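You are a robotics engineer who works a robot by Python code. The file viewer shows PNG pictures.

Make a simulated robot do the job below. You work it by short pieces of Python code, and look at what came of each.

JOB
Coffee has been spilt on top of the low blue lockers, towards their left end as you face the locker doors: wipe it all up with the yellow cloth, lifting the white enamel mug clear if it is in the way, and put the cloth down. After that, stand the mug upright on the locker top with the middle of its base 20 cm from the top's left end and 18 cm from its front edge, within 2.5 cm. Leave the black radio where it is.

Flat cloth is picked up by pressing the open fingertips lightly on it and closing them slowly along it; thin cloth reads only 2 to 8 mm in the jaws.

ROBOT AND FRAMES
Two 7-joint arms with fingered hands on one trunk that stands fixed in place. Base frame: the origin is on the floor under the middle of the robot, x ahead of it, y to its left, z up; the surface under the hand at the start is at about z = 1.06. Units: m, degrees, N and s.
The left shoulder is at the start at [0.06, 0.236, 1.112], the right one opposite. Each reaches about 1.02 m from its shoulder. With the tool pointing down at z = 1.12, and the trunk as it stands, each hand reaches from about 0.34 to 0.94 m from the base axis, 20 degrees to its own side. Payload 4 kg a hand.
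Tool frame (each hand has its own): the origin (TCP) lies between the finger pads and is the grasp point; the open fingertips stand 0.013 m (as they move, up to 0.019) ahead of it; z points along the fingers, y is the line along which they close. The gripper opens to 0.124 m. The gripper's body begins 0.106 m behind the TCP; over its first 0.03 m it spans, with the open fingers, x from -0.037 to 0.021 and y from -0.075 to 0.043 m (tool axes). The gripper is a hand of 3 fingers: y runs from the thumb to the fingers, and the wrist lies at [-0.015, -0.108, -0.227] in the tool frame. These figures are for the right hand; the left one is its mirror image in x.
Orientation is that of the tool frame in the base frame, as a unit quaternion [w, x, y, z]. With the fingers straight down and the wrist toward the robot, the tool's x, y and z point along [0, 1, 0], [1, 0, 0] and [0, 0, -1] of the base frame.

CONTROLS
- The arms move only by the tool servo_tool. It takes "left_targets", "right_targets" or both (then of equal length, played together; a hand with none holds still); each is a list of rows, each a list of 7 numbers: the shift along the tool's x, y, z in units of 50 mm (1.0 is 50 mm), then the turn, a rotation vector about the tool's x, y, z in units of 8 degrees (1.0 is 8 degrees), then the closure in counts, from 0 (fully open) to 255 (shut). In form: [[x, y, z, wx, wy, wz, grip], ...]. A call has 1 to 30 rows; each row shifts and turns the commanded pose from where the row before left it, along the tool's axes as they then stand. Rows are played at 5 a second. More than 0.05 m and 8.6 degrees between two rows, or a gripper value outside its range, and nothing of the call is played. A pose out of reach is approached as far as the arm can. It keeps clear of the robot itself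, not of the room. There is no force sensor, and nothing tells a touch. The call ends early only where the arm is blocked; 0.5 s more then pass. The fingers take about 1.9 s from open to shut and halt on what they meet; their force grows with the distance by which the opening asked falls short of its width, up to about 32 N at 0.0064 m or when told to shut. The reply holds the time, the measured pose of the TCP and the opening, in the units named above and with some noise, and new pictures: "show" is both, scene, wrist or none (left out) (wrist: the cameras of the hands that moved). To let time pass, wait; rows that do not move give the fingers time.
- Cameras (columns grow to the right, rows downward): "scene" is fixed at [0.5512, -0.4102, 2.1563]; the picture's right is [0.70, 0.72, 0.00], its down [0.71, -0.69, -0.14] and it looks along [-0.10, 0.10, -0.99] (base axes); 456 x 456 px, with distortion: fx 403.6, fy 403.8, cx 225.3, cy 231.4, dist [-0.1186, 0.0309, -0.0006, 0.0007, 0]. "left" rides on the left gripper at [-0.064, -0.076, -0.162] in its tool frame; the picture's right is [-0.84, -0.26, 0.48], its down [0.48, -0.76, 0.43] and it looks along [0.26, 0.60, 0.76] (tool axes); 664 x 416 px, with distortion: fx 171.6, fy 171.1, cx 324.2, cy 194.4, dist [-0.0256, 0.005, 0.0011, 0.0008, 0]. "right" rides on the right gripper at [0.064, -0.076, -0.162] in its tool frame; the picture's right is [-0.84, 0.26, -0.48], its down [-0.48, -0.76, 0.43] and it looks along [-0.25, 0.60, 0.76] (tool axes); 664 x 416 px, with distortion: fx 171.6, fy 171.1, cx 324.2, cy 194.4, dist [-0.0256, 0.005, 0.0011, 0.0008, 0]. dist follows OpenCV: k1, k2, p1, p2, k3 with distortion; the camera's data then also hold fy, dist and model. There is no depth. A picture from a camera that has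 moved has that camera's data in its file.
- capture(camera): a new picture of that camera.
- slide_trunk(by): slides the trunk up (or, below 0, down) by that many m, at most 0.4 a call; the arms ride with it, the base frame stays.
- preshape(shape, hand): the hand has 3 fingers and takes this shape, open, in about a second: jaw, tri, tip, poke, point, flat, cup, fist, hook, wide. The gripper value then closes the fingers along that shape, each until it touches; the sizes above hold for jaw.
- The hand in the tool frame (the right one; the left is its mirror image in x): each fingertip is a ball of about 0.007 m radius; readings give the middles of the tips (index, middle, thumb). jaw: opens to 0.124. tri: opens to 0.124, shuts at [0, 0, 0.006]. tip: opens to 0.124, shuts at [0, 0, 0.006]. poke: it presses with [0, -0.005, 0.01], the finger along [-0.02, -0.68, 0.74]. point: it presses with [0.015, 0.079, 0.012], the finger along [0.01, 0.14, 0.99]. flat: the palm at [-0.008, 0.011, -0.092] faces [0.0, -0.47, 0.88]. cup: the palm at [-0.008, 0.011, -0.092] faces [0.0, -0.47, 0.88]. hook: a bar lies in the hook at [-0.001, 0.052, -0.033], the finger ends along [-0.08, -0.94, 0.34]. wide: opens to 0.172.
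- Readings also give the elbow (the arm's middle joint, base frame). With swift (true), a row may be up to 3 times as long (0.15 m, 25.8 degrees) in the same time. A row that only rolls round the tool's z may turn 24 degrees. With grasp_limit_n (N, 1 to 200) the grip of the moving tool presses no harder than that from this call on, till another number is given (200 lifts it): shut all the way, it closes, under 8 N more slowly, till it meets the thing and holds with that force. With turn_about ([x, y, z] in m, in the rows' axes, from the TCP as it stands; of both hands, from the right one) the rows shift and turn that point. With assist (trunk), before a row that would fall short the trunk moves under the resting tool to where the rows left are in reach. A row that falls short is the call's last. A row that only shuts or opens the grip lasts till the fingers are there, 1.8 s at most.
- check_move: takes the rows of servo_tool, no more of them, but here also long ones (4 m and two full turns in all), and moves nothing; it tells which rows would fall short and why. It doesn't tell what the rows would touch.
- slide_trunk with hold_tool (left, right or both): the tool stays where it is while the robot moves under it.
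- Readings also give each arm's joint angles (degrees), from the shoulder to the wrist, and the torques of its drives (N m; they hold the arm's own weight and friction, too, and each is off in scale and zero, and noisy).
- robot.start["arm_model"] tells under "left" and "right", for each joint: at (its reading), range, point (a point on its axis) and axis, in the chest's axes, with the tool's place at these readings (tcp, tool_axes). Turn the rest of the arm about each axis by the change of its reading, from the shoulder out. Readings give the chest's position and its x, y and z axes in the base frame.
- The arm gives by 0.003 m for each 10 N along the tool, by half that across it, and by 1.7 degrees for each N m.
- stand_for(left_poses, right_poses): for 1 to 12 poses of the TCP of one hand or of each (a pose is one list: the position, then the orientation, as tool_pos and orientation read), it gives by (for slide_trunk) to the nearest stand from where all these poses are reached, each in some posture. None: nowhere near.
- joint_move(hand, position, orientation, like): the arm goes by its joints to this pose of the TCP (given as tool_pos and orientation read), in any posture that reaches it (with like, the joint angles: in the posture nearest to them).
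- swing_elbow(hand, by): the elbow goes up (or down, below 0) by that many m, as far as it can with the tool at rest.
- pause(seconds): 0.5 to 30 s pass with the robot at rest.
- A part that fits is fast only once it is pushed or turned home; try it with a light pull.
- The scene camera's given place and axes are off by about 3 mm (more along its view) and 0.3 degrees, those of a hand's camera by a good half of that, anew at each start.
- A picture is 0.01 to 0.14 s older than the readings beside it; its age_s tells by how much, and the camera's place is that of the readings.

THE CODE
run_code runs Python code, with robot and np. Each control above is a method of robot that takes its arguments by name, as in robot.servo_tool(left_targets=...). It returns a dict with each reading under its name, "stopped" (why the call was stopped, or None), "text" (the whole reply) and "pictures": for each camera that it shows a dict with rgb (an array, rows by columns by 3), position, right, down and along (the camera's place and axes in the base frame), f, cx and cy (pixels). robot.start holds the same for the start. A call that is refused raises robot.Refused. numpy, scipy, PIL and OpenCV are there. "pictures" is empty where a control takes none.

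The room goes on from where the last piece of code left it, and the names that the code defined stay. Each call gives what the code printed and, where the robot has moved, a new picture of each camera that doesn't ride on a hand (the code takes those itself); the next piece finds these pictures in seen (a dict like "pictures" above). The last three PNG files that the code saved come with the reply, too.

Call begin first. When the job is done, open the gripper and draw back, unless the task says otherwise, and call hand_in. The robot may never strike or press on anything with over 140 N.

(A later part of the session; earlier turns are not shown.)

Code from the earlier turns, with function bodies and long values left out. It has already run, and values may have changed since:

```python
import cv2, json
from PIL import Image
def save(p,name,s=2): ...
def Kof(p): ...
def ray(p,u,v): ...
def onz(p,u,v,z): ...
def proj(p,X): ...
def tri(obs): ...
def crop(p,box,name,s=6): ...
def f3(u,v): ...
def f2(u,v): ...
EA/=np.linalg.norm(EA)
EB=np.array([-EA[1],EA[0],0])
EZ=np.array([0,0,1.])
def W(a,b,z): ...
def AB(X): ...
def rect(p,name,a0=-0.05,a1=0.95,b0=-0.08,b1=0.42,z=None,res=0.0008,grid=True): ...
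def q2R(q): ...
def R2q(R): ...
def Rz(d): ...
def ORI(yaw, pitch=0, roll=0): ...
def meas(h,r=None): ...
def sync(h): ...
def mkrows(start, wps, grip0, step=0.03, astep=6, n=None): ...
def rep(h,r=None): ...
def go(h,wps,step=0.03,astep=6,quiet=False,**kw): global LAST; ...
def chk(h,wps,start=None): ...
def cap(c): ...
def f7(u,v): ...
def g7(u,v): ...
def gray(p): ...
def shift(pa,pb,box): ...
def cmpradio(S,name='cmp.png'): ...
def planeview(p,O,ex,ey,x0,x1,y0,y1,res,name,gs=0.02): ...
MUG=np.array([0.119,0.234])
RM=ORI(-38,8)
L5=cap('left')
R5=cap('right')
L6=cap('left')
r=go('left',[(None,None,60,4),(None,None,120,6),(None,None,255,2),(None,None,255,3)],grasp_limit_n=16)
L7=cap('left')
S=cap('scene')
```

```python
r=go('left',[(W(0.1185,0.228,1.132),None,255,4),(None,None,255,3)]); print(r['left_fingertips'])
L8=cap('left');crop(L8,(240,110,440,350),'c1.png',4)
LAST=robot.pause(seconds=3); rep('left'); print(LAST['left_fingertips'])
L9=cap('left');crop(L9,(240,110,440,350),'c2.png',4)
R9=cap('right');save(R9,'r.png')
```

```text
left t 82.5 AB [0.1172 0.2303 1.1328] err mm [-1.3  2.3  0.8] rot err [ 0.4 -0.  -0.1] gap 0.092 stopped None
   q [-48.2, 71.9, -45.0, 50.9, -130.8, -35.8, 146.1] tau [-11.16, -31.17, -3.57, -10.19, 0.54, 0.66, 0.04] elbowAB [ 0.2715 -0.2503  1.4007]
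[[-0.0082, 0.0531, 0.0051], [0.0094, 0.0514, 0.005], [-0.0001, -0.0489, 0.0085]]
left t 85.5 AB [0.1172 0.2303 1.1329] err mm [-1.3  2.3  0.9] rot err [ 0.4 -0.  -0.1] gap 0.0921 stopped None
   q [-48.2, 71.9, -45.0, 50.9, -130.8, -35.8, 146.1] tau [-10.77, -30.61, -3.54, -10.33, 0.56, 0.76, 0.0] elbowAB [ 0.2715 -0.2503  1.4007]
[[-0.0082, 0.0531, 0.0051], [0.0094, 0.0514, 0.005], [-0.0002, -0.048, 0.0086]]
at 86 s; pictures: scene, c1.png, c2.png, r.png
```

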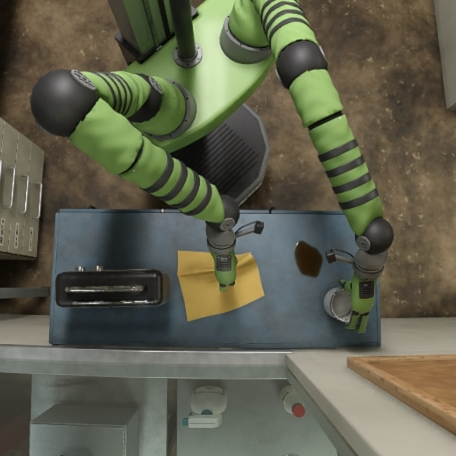

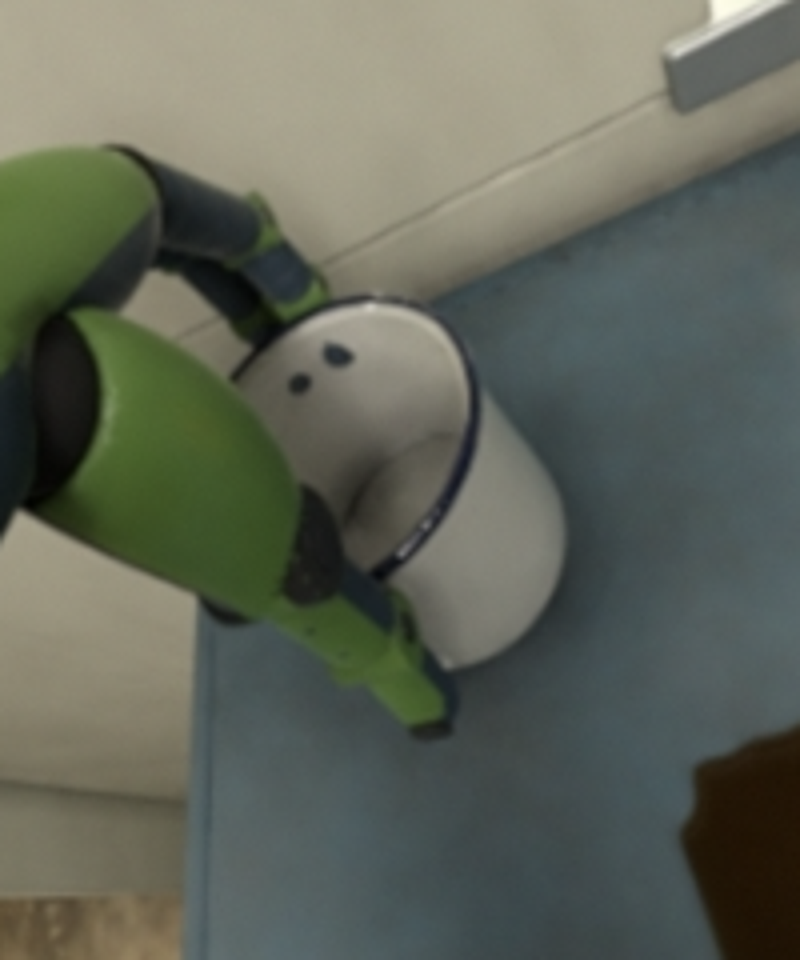

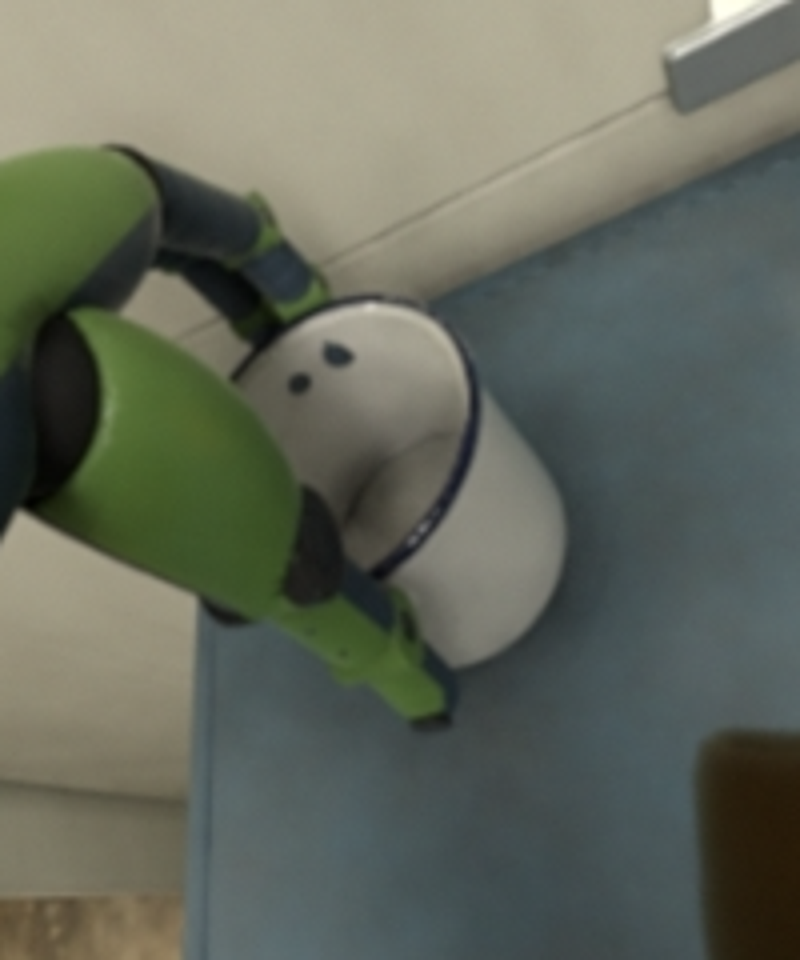

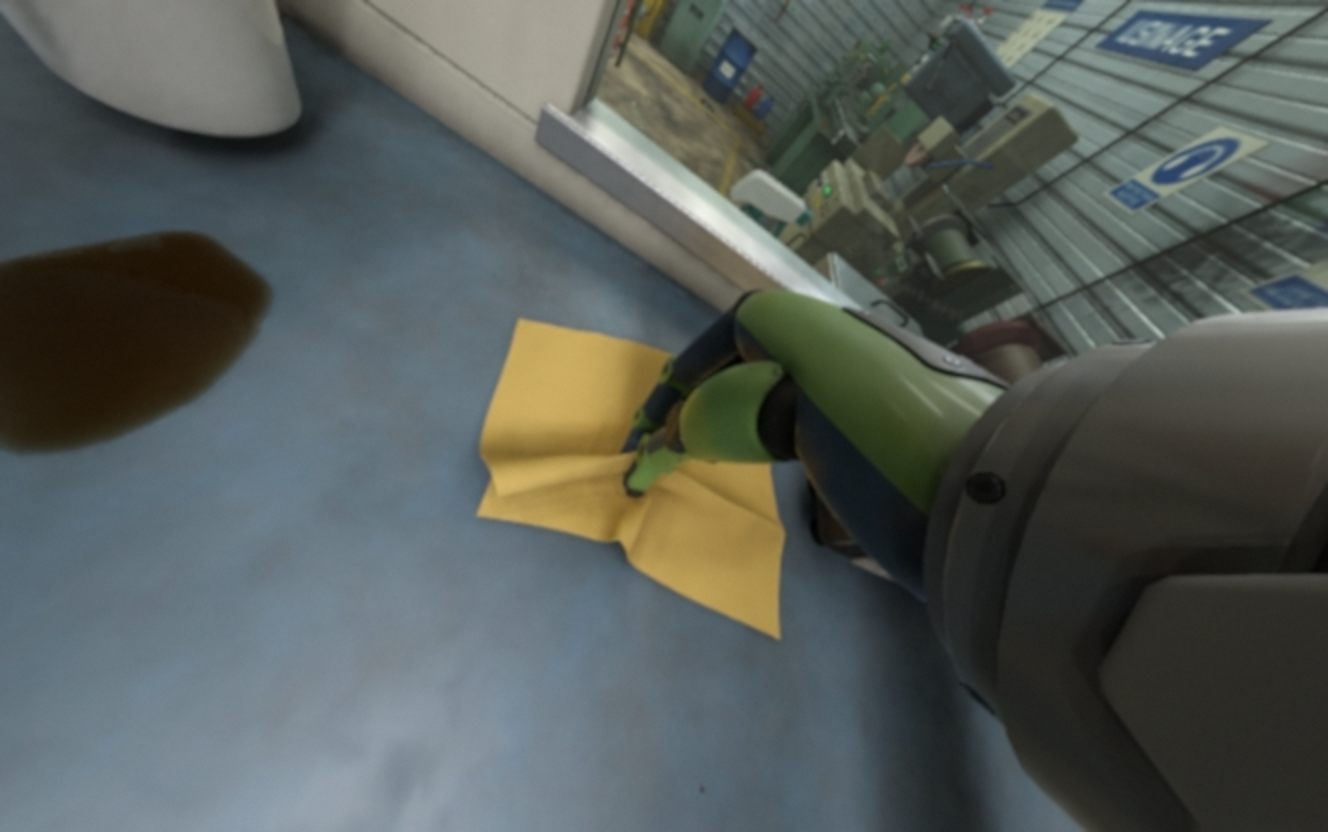

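```python
wp=[(W(0.1185,0.222,1.17),None,255),(W(0.03,0.14,1.18),None,255),(W(-0.10,0.06,1.18),ORI(-38,8),255)]
r=chk('left',wp)
if 'every row' in r['text']:
    r=go('left',wp,step=0.015); print(r['left_fingertips'])
L10=cap('left');save(L10,'l.png')
S2=cap('scene');rect(S2,'rs.png',a0=-0.05,a1=0.65,res=0.0006)
```

```text
every row is in reach
left fingertips at the last pose, as now bent (base frame): [[0.857, 0.019, 1.183], [0.867, 0.033, 1.183], [0.784, 0.087, 1.166]]
left t 91.5 AB [-0.0976  0.0632  1.1803] err mm [2.4 3.2 0.3] rot err [ 0.4 -0.  -0.1] gap 0.0 stopped None
   q [-32.1, 51.7, -40.0, 66.5, -128.1, -40.8, 118.2] tau [-11.02, -24.46, -1.44, -10.2, 0.64, 0.23, 0.02] elbowAB [ 0.1535 -0.346   1.4761]
[[-0.009, 0.0029, 0.0052], [0.0089, 0.0022, 0.0053], [0.0005, -0.004, 0.0071]]
at 92 s; pictures: scene, l.png, rs.png
```

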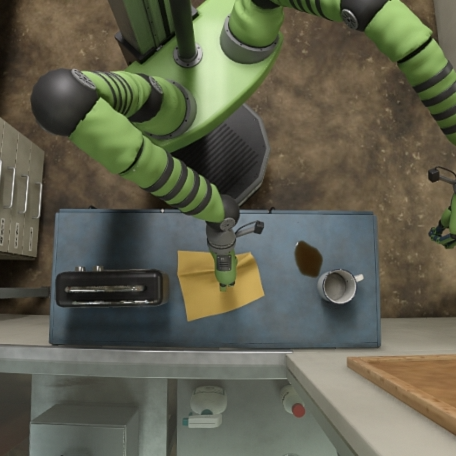

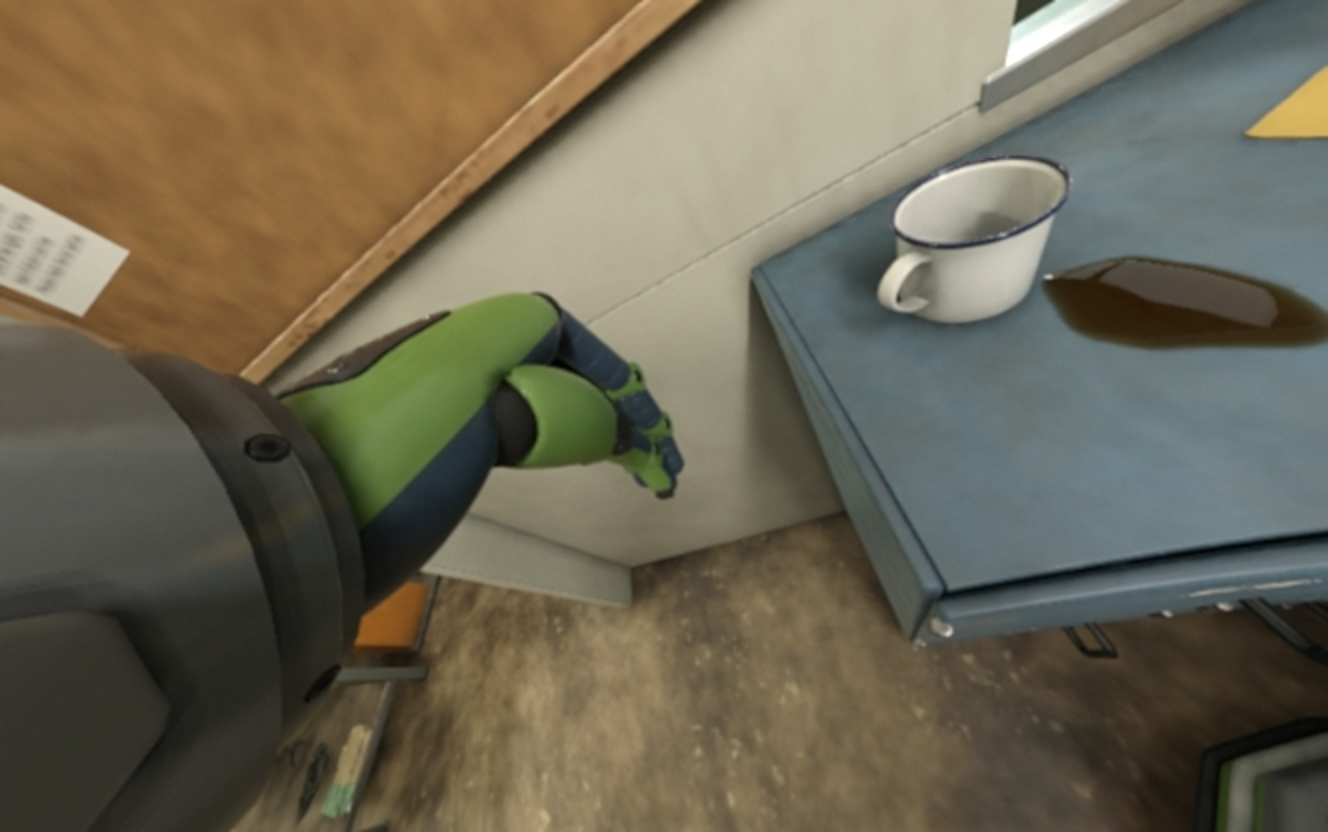

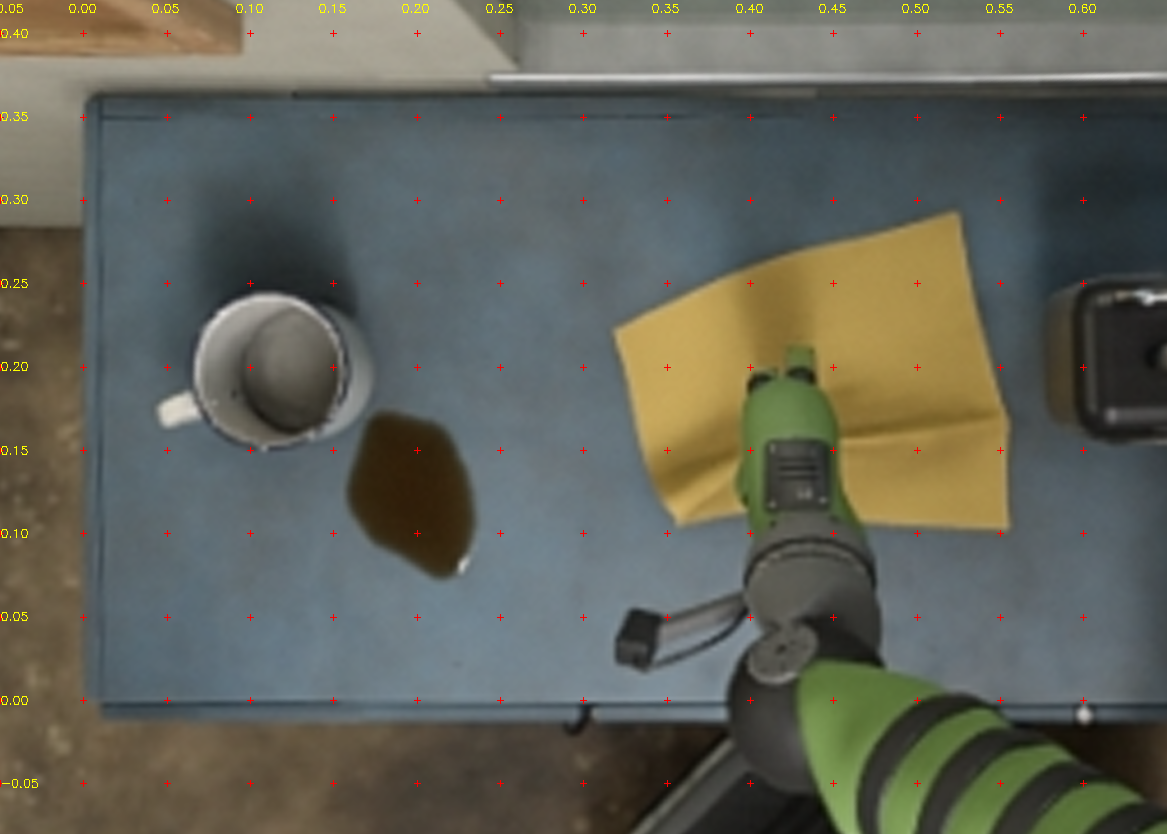

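```python
go('left',[(None,None,165)],grasp_limit_n=200)
for yaw,pit in ((-33,8),(-33,12),(-33,15)):
    print(yaw,pit); chk('left',[(W(0.14,0.157,1.19),ORI(yaw,pit),None),(W(0.14,0.157,1.119),None,None),(W(0.083,0.26,1.13),None,None),(W(0.083,0.26,1.115),None,None)])
go('left',[(W(0.0,0.09,1.20),ORI(-35,10),None),(W(0.14,0.157,1.18),ORI(-33,12),None),(None,None,None,2)])
L11=cap('left');save(L11,'l.png')
planeview(L11,W(0,0,1.136),EA,EB,0.03,0.23,0.11,0.29,0.0003,'c2.png')
planeview(S2,W(0,0,1.136),EA,EB,0.03,0.23,0.11,0.29,0.0003,'c3.png')
```

```text
left t 95.3 AB [-0.0976  0.0632  1.1802] err mm [2.4 3.2 0.2] rot err [ 0.4 -0.  -0.1] gap 0.043 stopped None
   q [-32.1, 51.7, -40.0, 66.5, -128.1, -40.8, 118.2] tau [-10.89, -24.71, -1.77, -10.12, 0.67, 0.25, -0.04] elbowAB [ 0.1535 -0.346   1.4761]
-33 8
every row is in reach
left fingertips at the last pose, as now bent (base frame): [[0.853, -0.235, 1.114], [0.862, -0.221, 1.115], [0.809, -0.197, 1.104]]
-33 12
every row is in reach
left fingertips at the last pose, as now bent (base frame): [[0.853, -0.235, 1.116], [0.862, -0.221, 1.117], [0.81, -0.198, 1.102]]
-33 15
every row is in reach
left fingertips at the last pose, as now bent (base frame): [[0.853, -0.235, 1.118], [0.862, -0.221, 1.119], [0.81, -0.198, 1.101]]
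left t 98.0 AB [0.1409 0.1595 1.181 ] err mm [0.9 2.5 1. ] rot err [ 0.2 -0.2 -0.1] gap 0.0439 stopped None
   q [-58.9, 56.6, -44.4, 77.6, -128.8, -22.2, 140.3] tau [-8.97, -24.44, -3.12, -9.65, 0.35, 0.61, 0.06] elbowAB [ 0.3084 -0.3163  1.4904]
at 98 s; pictures: scene, l.png, c2.png, c3.png
```

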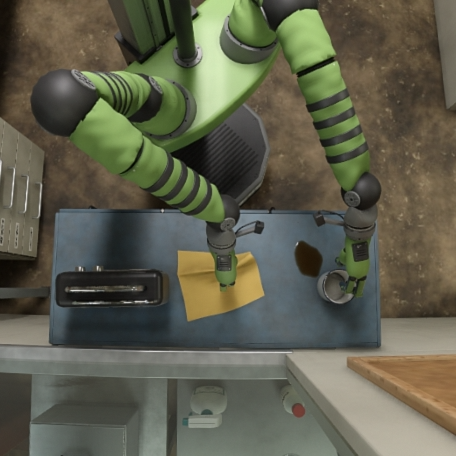

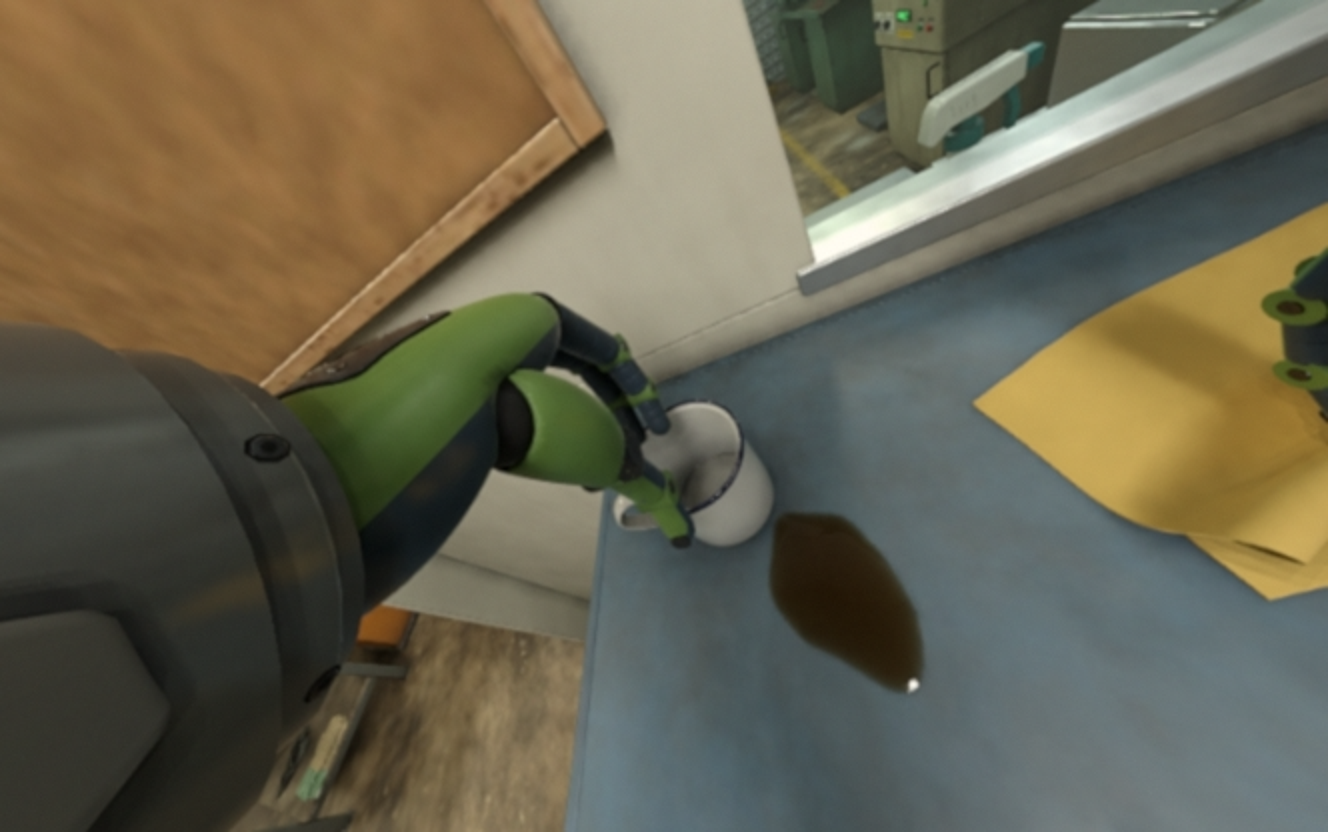

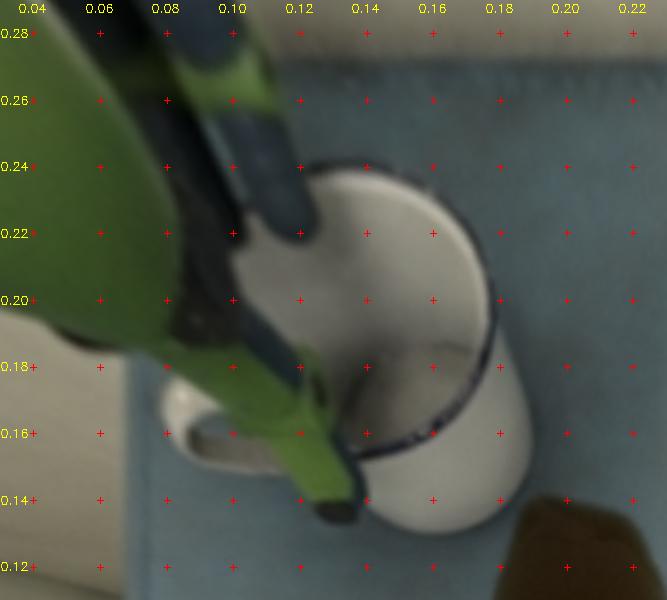

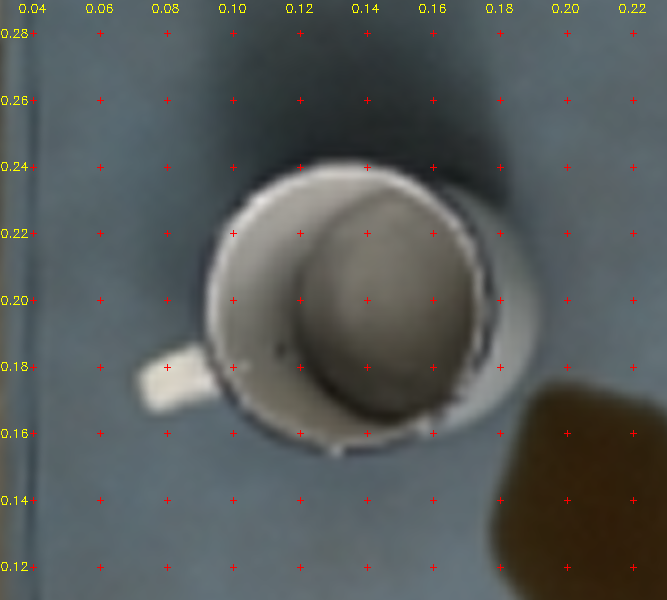

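```python
RM=ORI(-33,8)
go('left',[(W(0.142,0.156,1.16),RM,None),(W(0.142,0.156,1.116),None,None),(None,None,None,2)],step=0.012)
L6=cap('left');crop(L6,(260,130,440,330),'c1.png',5)
r=go('left',[(None,None,235,7),(None,None,255,2),(None,None,255,3)],grasp_limit_n=28); print(r['left_fingertips'])
L7=cap('left');crop(L7,(260,130,440,330),'c2.png',5)
S=cap('scene');crop(S,(290,220,410,340),'c3.png',7)
```

```text
left t 99.8 AB [0.1443 0.1582 1.1179] err mm [2.3 2.2 1.9] rot err [0.1 0.1 0. ] gap 0.0439 stopped None
   q [-56.8, 61.2, -42.8, 77.5, -126.4, -21.6, 138.4] tau [-9.37, -25.78, -3.46, -9.15, 0.42, 0.53, 0.01] elbowAB [ 0.3034 -0.295   1.4681]
left t 103.2 AB [0.1433 0.161  1.1204] err mm [1.3 5.  4.4] rot err [-0.8  0.2 -0.1] gap 0.0064 stopped None
   q [-56.6, 60.6, -42.1, 78.0, -126.0, -20.4, 137.6] tau [-7.82, -21.93, -2.18, -6.11, 0.06, -0.52, -0.13] elbowAB [ 0.3043 -0.2979  1.4716]
[[-0.0072, 0.0114, 0.0037], [0.0074, 0.0128, 0.0035], [0.0002, -0.0014, 0.009]]
at 103 s; pictures: scene, c1.png, c2.png, c3.png
```

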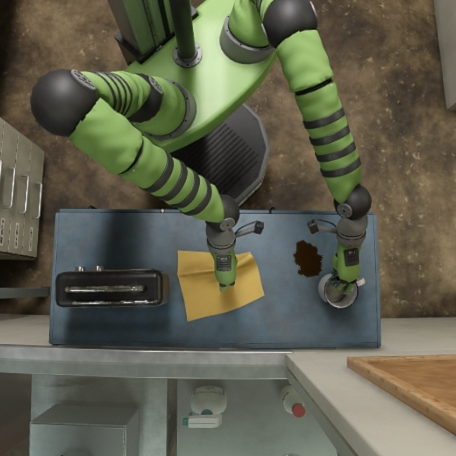

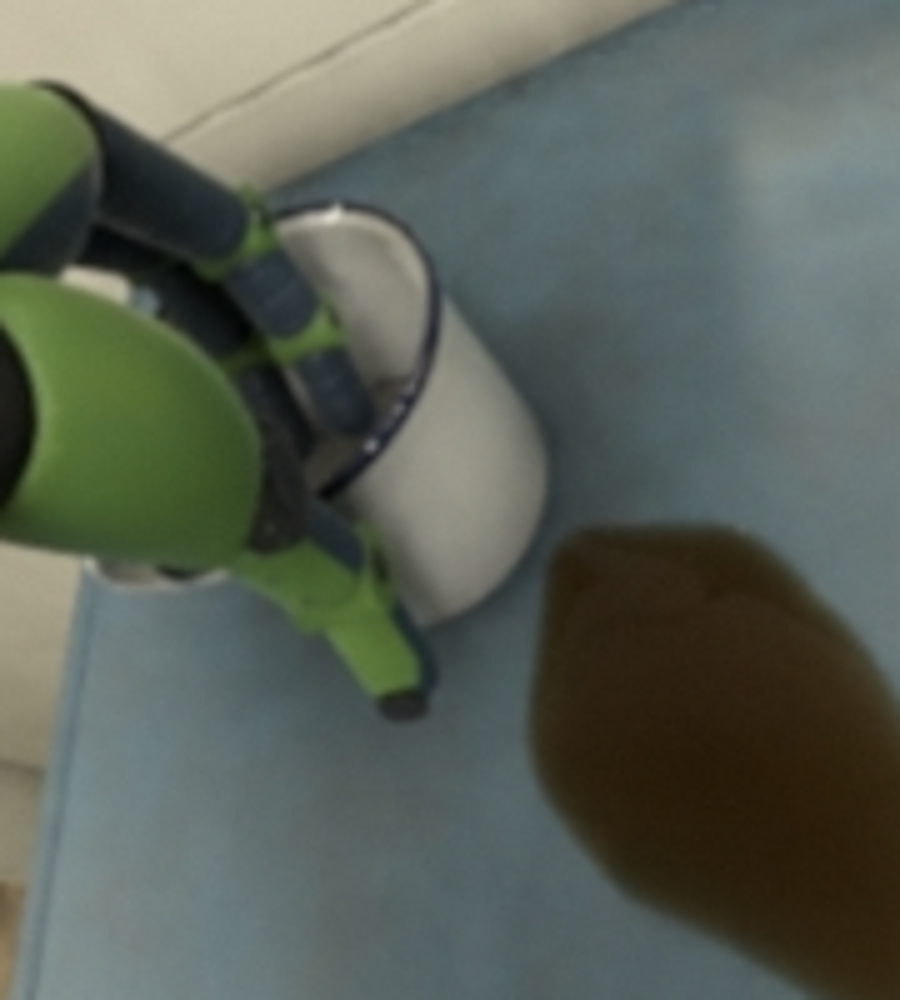

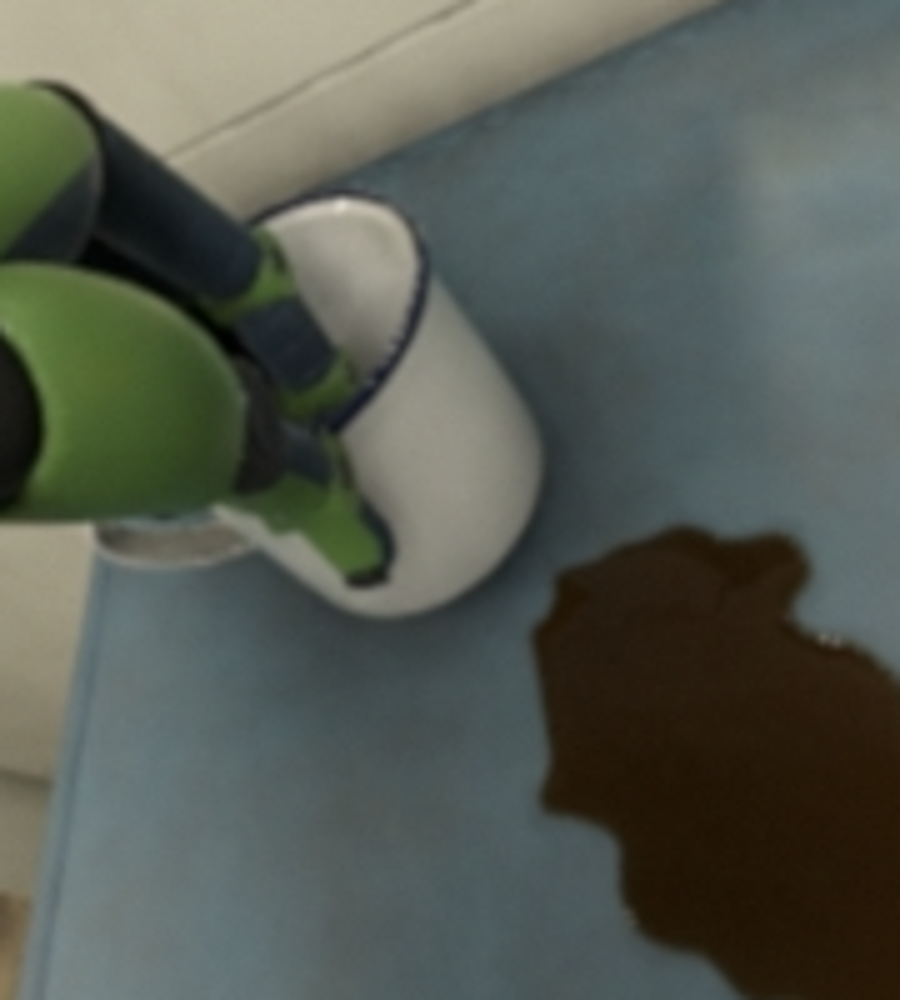

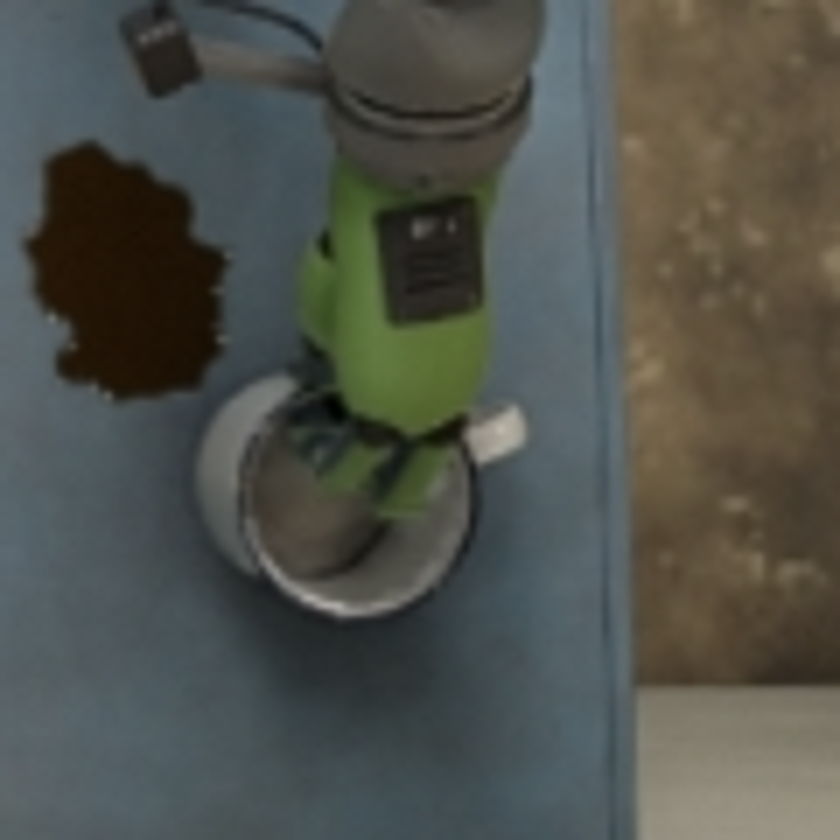

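```python
r=go('left',[(W(0.141,0.160,1.140),None,255,5),(None,None,255,3)]); print(r['left_fingertips'])
L8=cap('left');crop(L8,(260,130,440,330),'c1.png',5)
LAST=robot.pause(seconds=2); rep('left'); print(LAST['left_fingertips'])
R9=cap('right');save(R9,'r.png')
S=cap('scene');crop(S,(290,220,410,340),'c3.png',7)
```

```text
left t 104.9 AB [0.1429 0.1636 1.1419] err mm [1.9 3.6 1.9] rot err [ 0.2  0.1 -0.1] gap 0.0052 stopped None
   q [-58.3, 61.4, -46.2, 75.0, -127.5, -25.5, 141.4] tau [-9.41, -26.18, -3.88, -10.1, 0.54, 0.78, 0.0] elbowAB [ 0.3169 -0.2958  1.4698]
[[-0.0046, 0.0089, 0.0041], [0.0082, 0.0126, 0.0055], [0.0019, -0.0042, 0.0062]]
left t 106.9 AB [0.1429 0.1636 1.1418] err mm [1.9 3.6 1.8] rot err [ 0.1  0.1 -0.1] gap 0.0058 stopped None
   q [-58.3, 61.4, -46.2, 75.1, -127.5, -25.5, 141.4] tau [-9.22, -26.33, -3.95, -10.17, 0.49, 0.73, 0.0] elbowAB [ 0.3145 -0.2932  1.4701]
[[-0.0055, 0.0109, 0.0039], [0.0102, 0.0128, 0.0045], [0.0009, -0.0049, 0.0066]]
at 107 s; pictures: scene, c1.png, r.png, c3.png
```

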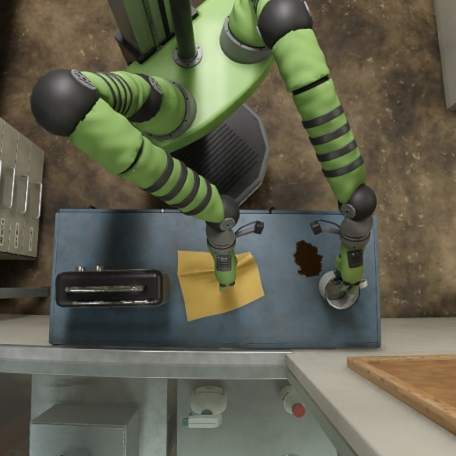

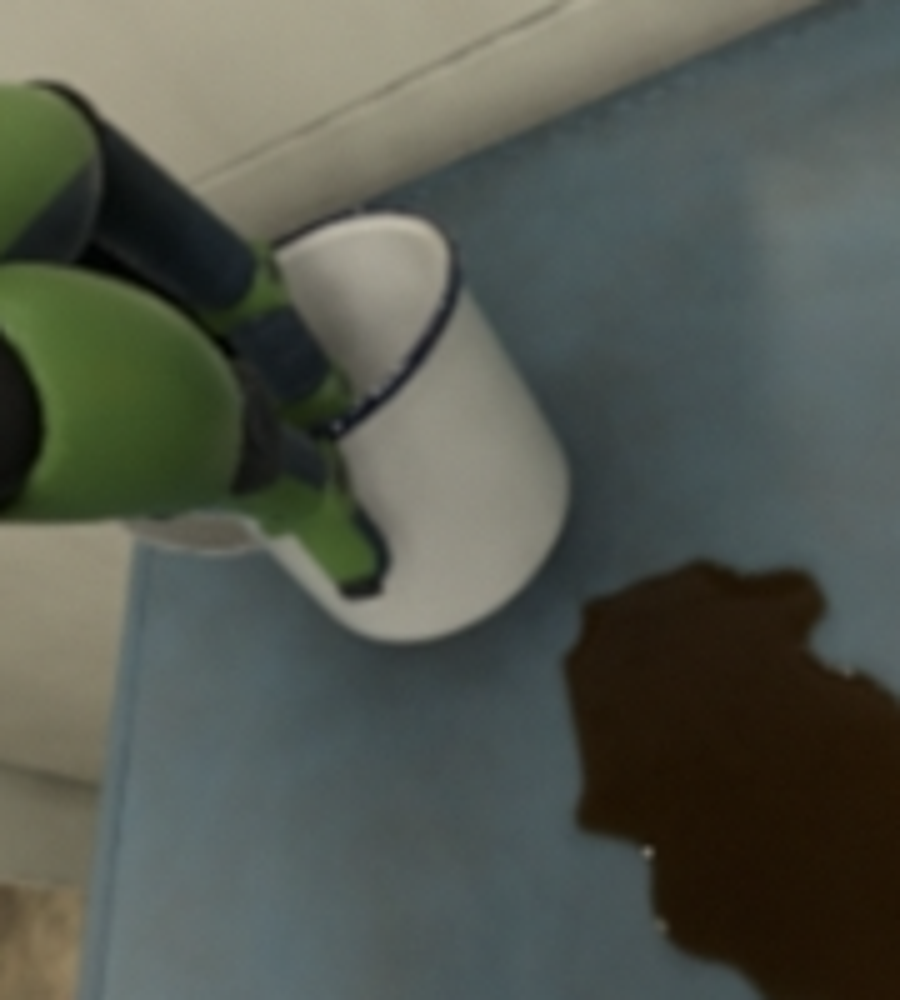

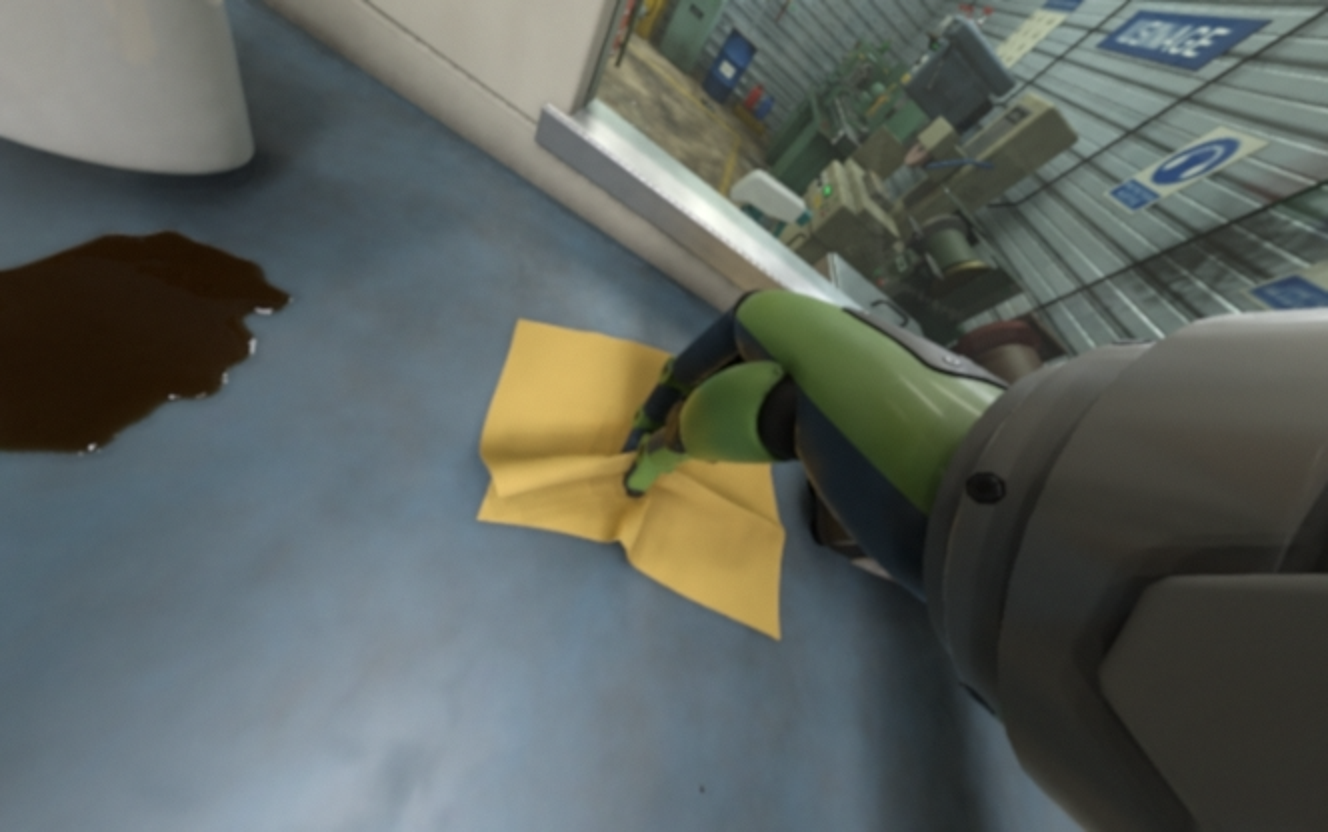

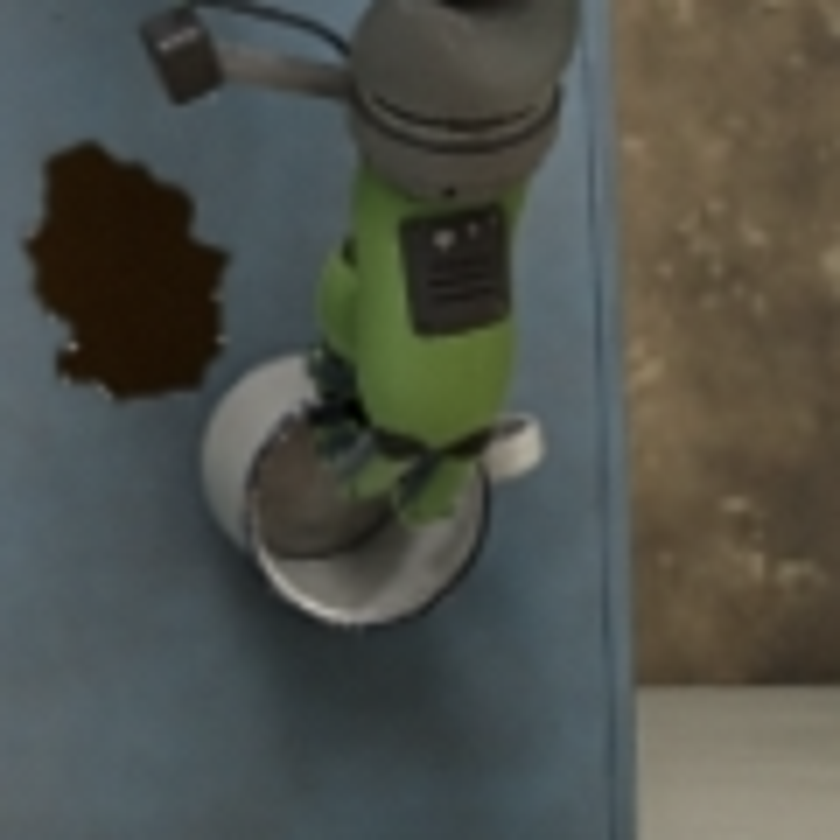

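```python
r=go('left',[(None,None,255,3)],grasp_limit_n=200); print(r['left_fingertips'])
L8=cap('left');S=cap('scene')
from scipy.optimize import least_squares
def circ(x,rad,h=0,n=180):
    c=W(x[0],x[1],x[2]); nz=EZ+x[3]*EA+x[4]*EB; nz/=np.linalg.norm(nz)
    e1=np.cross(EB,nz);e1/=np.linalg.norm(e1);e2=np.cross(nz,e1);t=np.linspace(0,2*np.pi,n)
    return c-h*nz+rad*(np.outer(np.cos(t),e1)+np.outer(np.sin(t),e2))
def fitrim(obs,x0,rad=0.043):
    def res(x):
        out=[]
        for p,pts in obs:
            uv=proj(p,circ(x,rad,n=720))
            for q in pts: out.append(np.min(np.linalg.norm(uv-np.array(q),axis=1)))
        return np.array(out)
    s=least_squares(res,x0,x_scale=[.001,.001,.001,.02,.02],diff_step=None); return s.x,np.sqrt(np.mean(s.fun**2))
def overlay(p,x,box,name,s):
    im=np.array(Image.fromarray(np.array(p['rgb']).astype(np.uint8)).crop(box).resize(((box[2]-box[0])*s,(box[3]-box[1])*s),Image.BICUBIC))
    for rad,h in((0.043,0),(0.04,0.074)):
        for u,v in proj(p,circ(x,rad,h,60)): cv2.circle(im,(int((u-box[0]+.5)*s),int((v-box[1]+.5)*s)),1,(255,0,0),-1)
    Image.fromarray(im).save(name)
def un(box,s,pts): return [(box[0]+(u+.5)/s-.5,box[1]+(v+.5)/s-.5) for u,v in pts]
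x,e=fitrim([(L8,un((260,130),5,[(280,245),(330,218),(380,207),(430,218),(455,260),(448,305),(420,355),(380,400),(335,430)])),(S,un((290,220),7,[(248,490),(265,570),(310,612),(370,625),(440,600),(485,540),(270,440)]))],[0.134,0.205,1.145,0,0.25])
print(x,e,np.degrees(np.arctan(x[3:])))
overlay(L8,x,(260,130,440,330),'c1.png',5);overlay(S,x,(290,220,410,340),'c3.png',7)
```

```text
left t 108.1 AB [0.1429 0.1636 1.1418] err mm [1.9 3.6 1.8] rot err [ 0.2  0.2 -0.1] gap 0.0045 stopped None
   q [-58.3, 61.4, -46.2, 75.1, -127.5, -25.5, 141.4] tau [-9.23, -26.54, -4.02, -10.23, 0.52, 0.7, 0.0] elbowAB [ 0.3145 -0.2932  1.4701]
[[-0.0022, 0.0117, 0.0054], [0.0115, 0.011, 0.0029], [-0.0003, -0.0027, 0.007]]
[0.1347 0.2138 1.1521 0.0271 0.1986] 0.7548188193416804 [ 1.5551 11.2322]
at 108 s; pictures: scene, c1.png, c3.png
```

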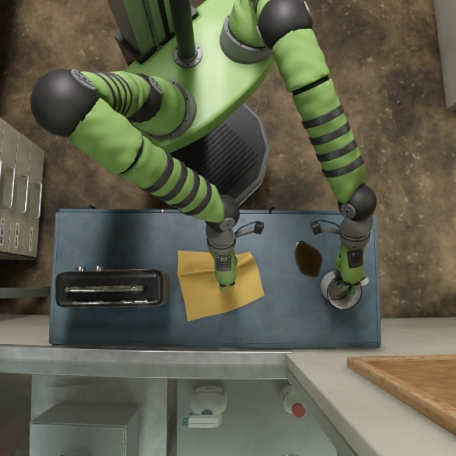

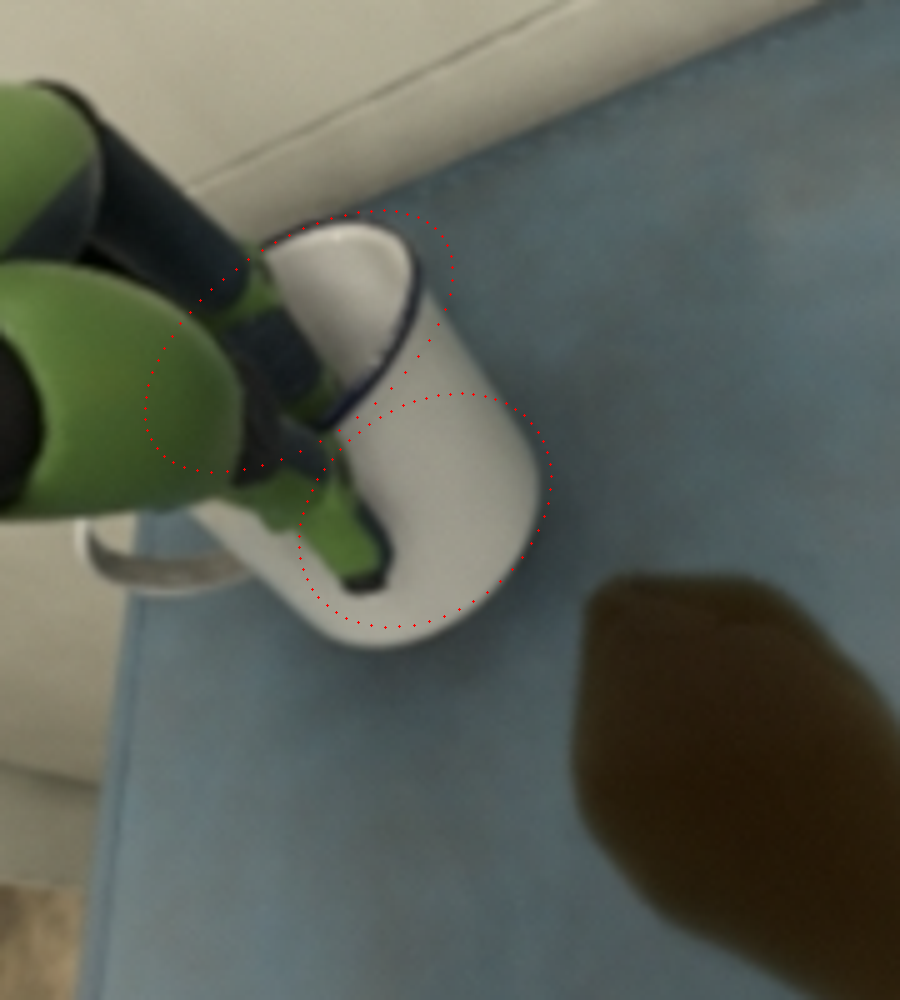

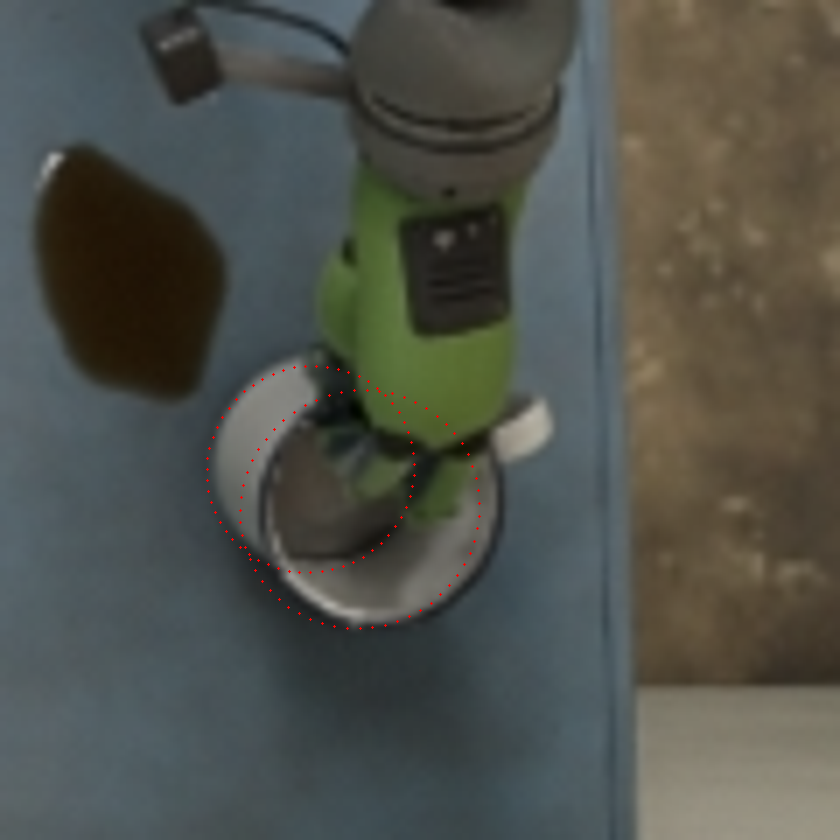

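```python
RM2=ORI(-33,21)
r=go('left',[(W(0.139,0.165,1.135),RM2,255,5)],step=0.01); print(r['left_fingertips'])
for t in (0.5,1.0):
    if LAST['left_finger_gap']<0.002: print('LOST'); break
    r=go('left',[(W(0.139+(0.092-0.139)*t,0.165+(0.252-0.165)*t,1.135),None,255)],step=0.009); print(r['left_fingertips'])
L8=cap('left');S=cap('scene');R9=cap('right')
crop(L8,(260,130,440,330),'c1.png',5);crop(S,(300,250,420,370),'c3.png',7);save(R9,'r.png')
```

```text
left t 109.8 AB [0.1396 0.1677 1.1346] err mm [ 0.6  2.7 -0.4] rot err [ 0.1 -0.1  0.1] gap 0.0039 stopped None
   q [-35.5, 49.5, -5.5, 87.2, -125.6, 7.9, 114.7] tau [-10.67, -26.6, 2.46, -10.03, 0.11, 0.39, 0.05] elbowAB [ 0.1874 -0.3404  1.4947]
[[-0.0008, 0.0101, 0.0036], [0.0092, 0.0108, 0.0039], [0.0051, -0.0028, 0.0064]]
left t 111.6 AB [0.1162 0.2116 1.1356] err mm [0.7 3.1 0.6] rot err [ 0.  -0.3  0.1] gap 0.0028 stopped None
   q [-42.8, 57.6, -21.1, 74.6, -117.2, -3.9, 115.8] tau [-9.94, -28.46, -0.04, -10.44, 0.27, 0.51, -0.06] elbowAB [ 0.2277 -0.2987  1.464 ]
[[-0.008, 0.01, 0.0044], [0.0094, 0.0119, 0.0047], [0.0016, -0.0029, 0.0074]]
left t 113.3 AB [0.0936 0.256  1.136 ] err mm [1.6 4.  1. ] rot err [ 0.1 -0.4  0.1] gap 0.0005 stopped None
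   q [-45.9, 68.2, -36.0, 59.3, -117.3, -15.7, 128.3] tau [-11.55, -29.66, -2.68, -10.96, 0.59, 0.73, 0.03] elbowAB [ 0.2534 -0.2589  1.4124]
[[-0.0086, 0.0106, 0.0041], [0.0094, 0.0119, 0.0047], [0.0001, -0.0044, 0.0058]]
at 113 s; pictures: scene, c1.png, c3.png, r.png
```

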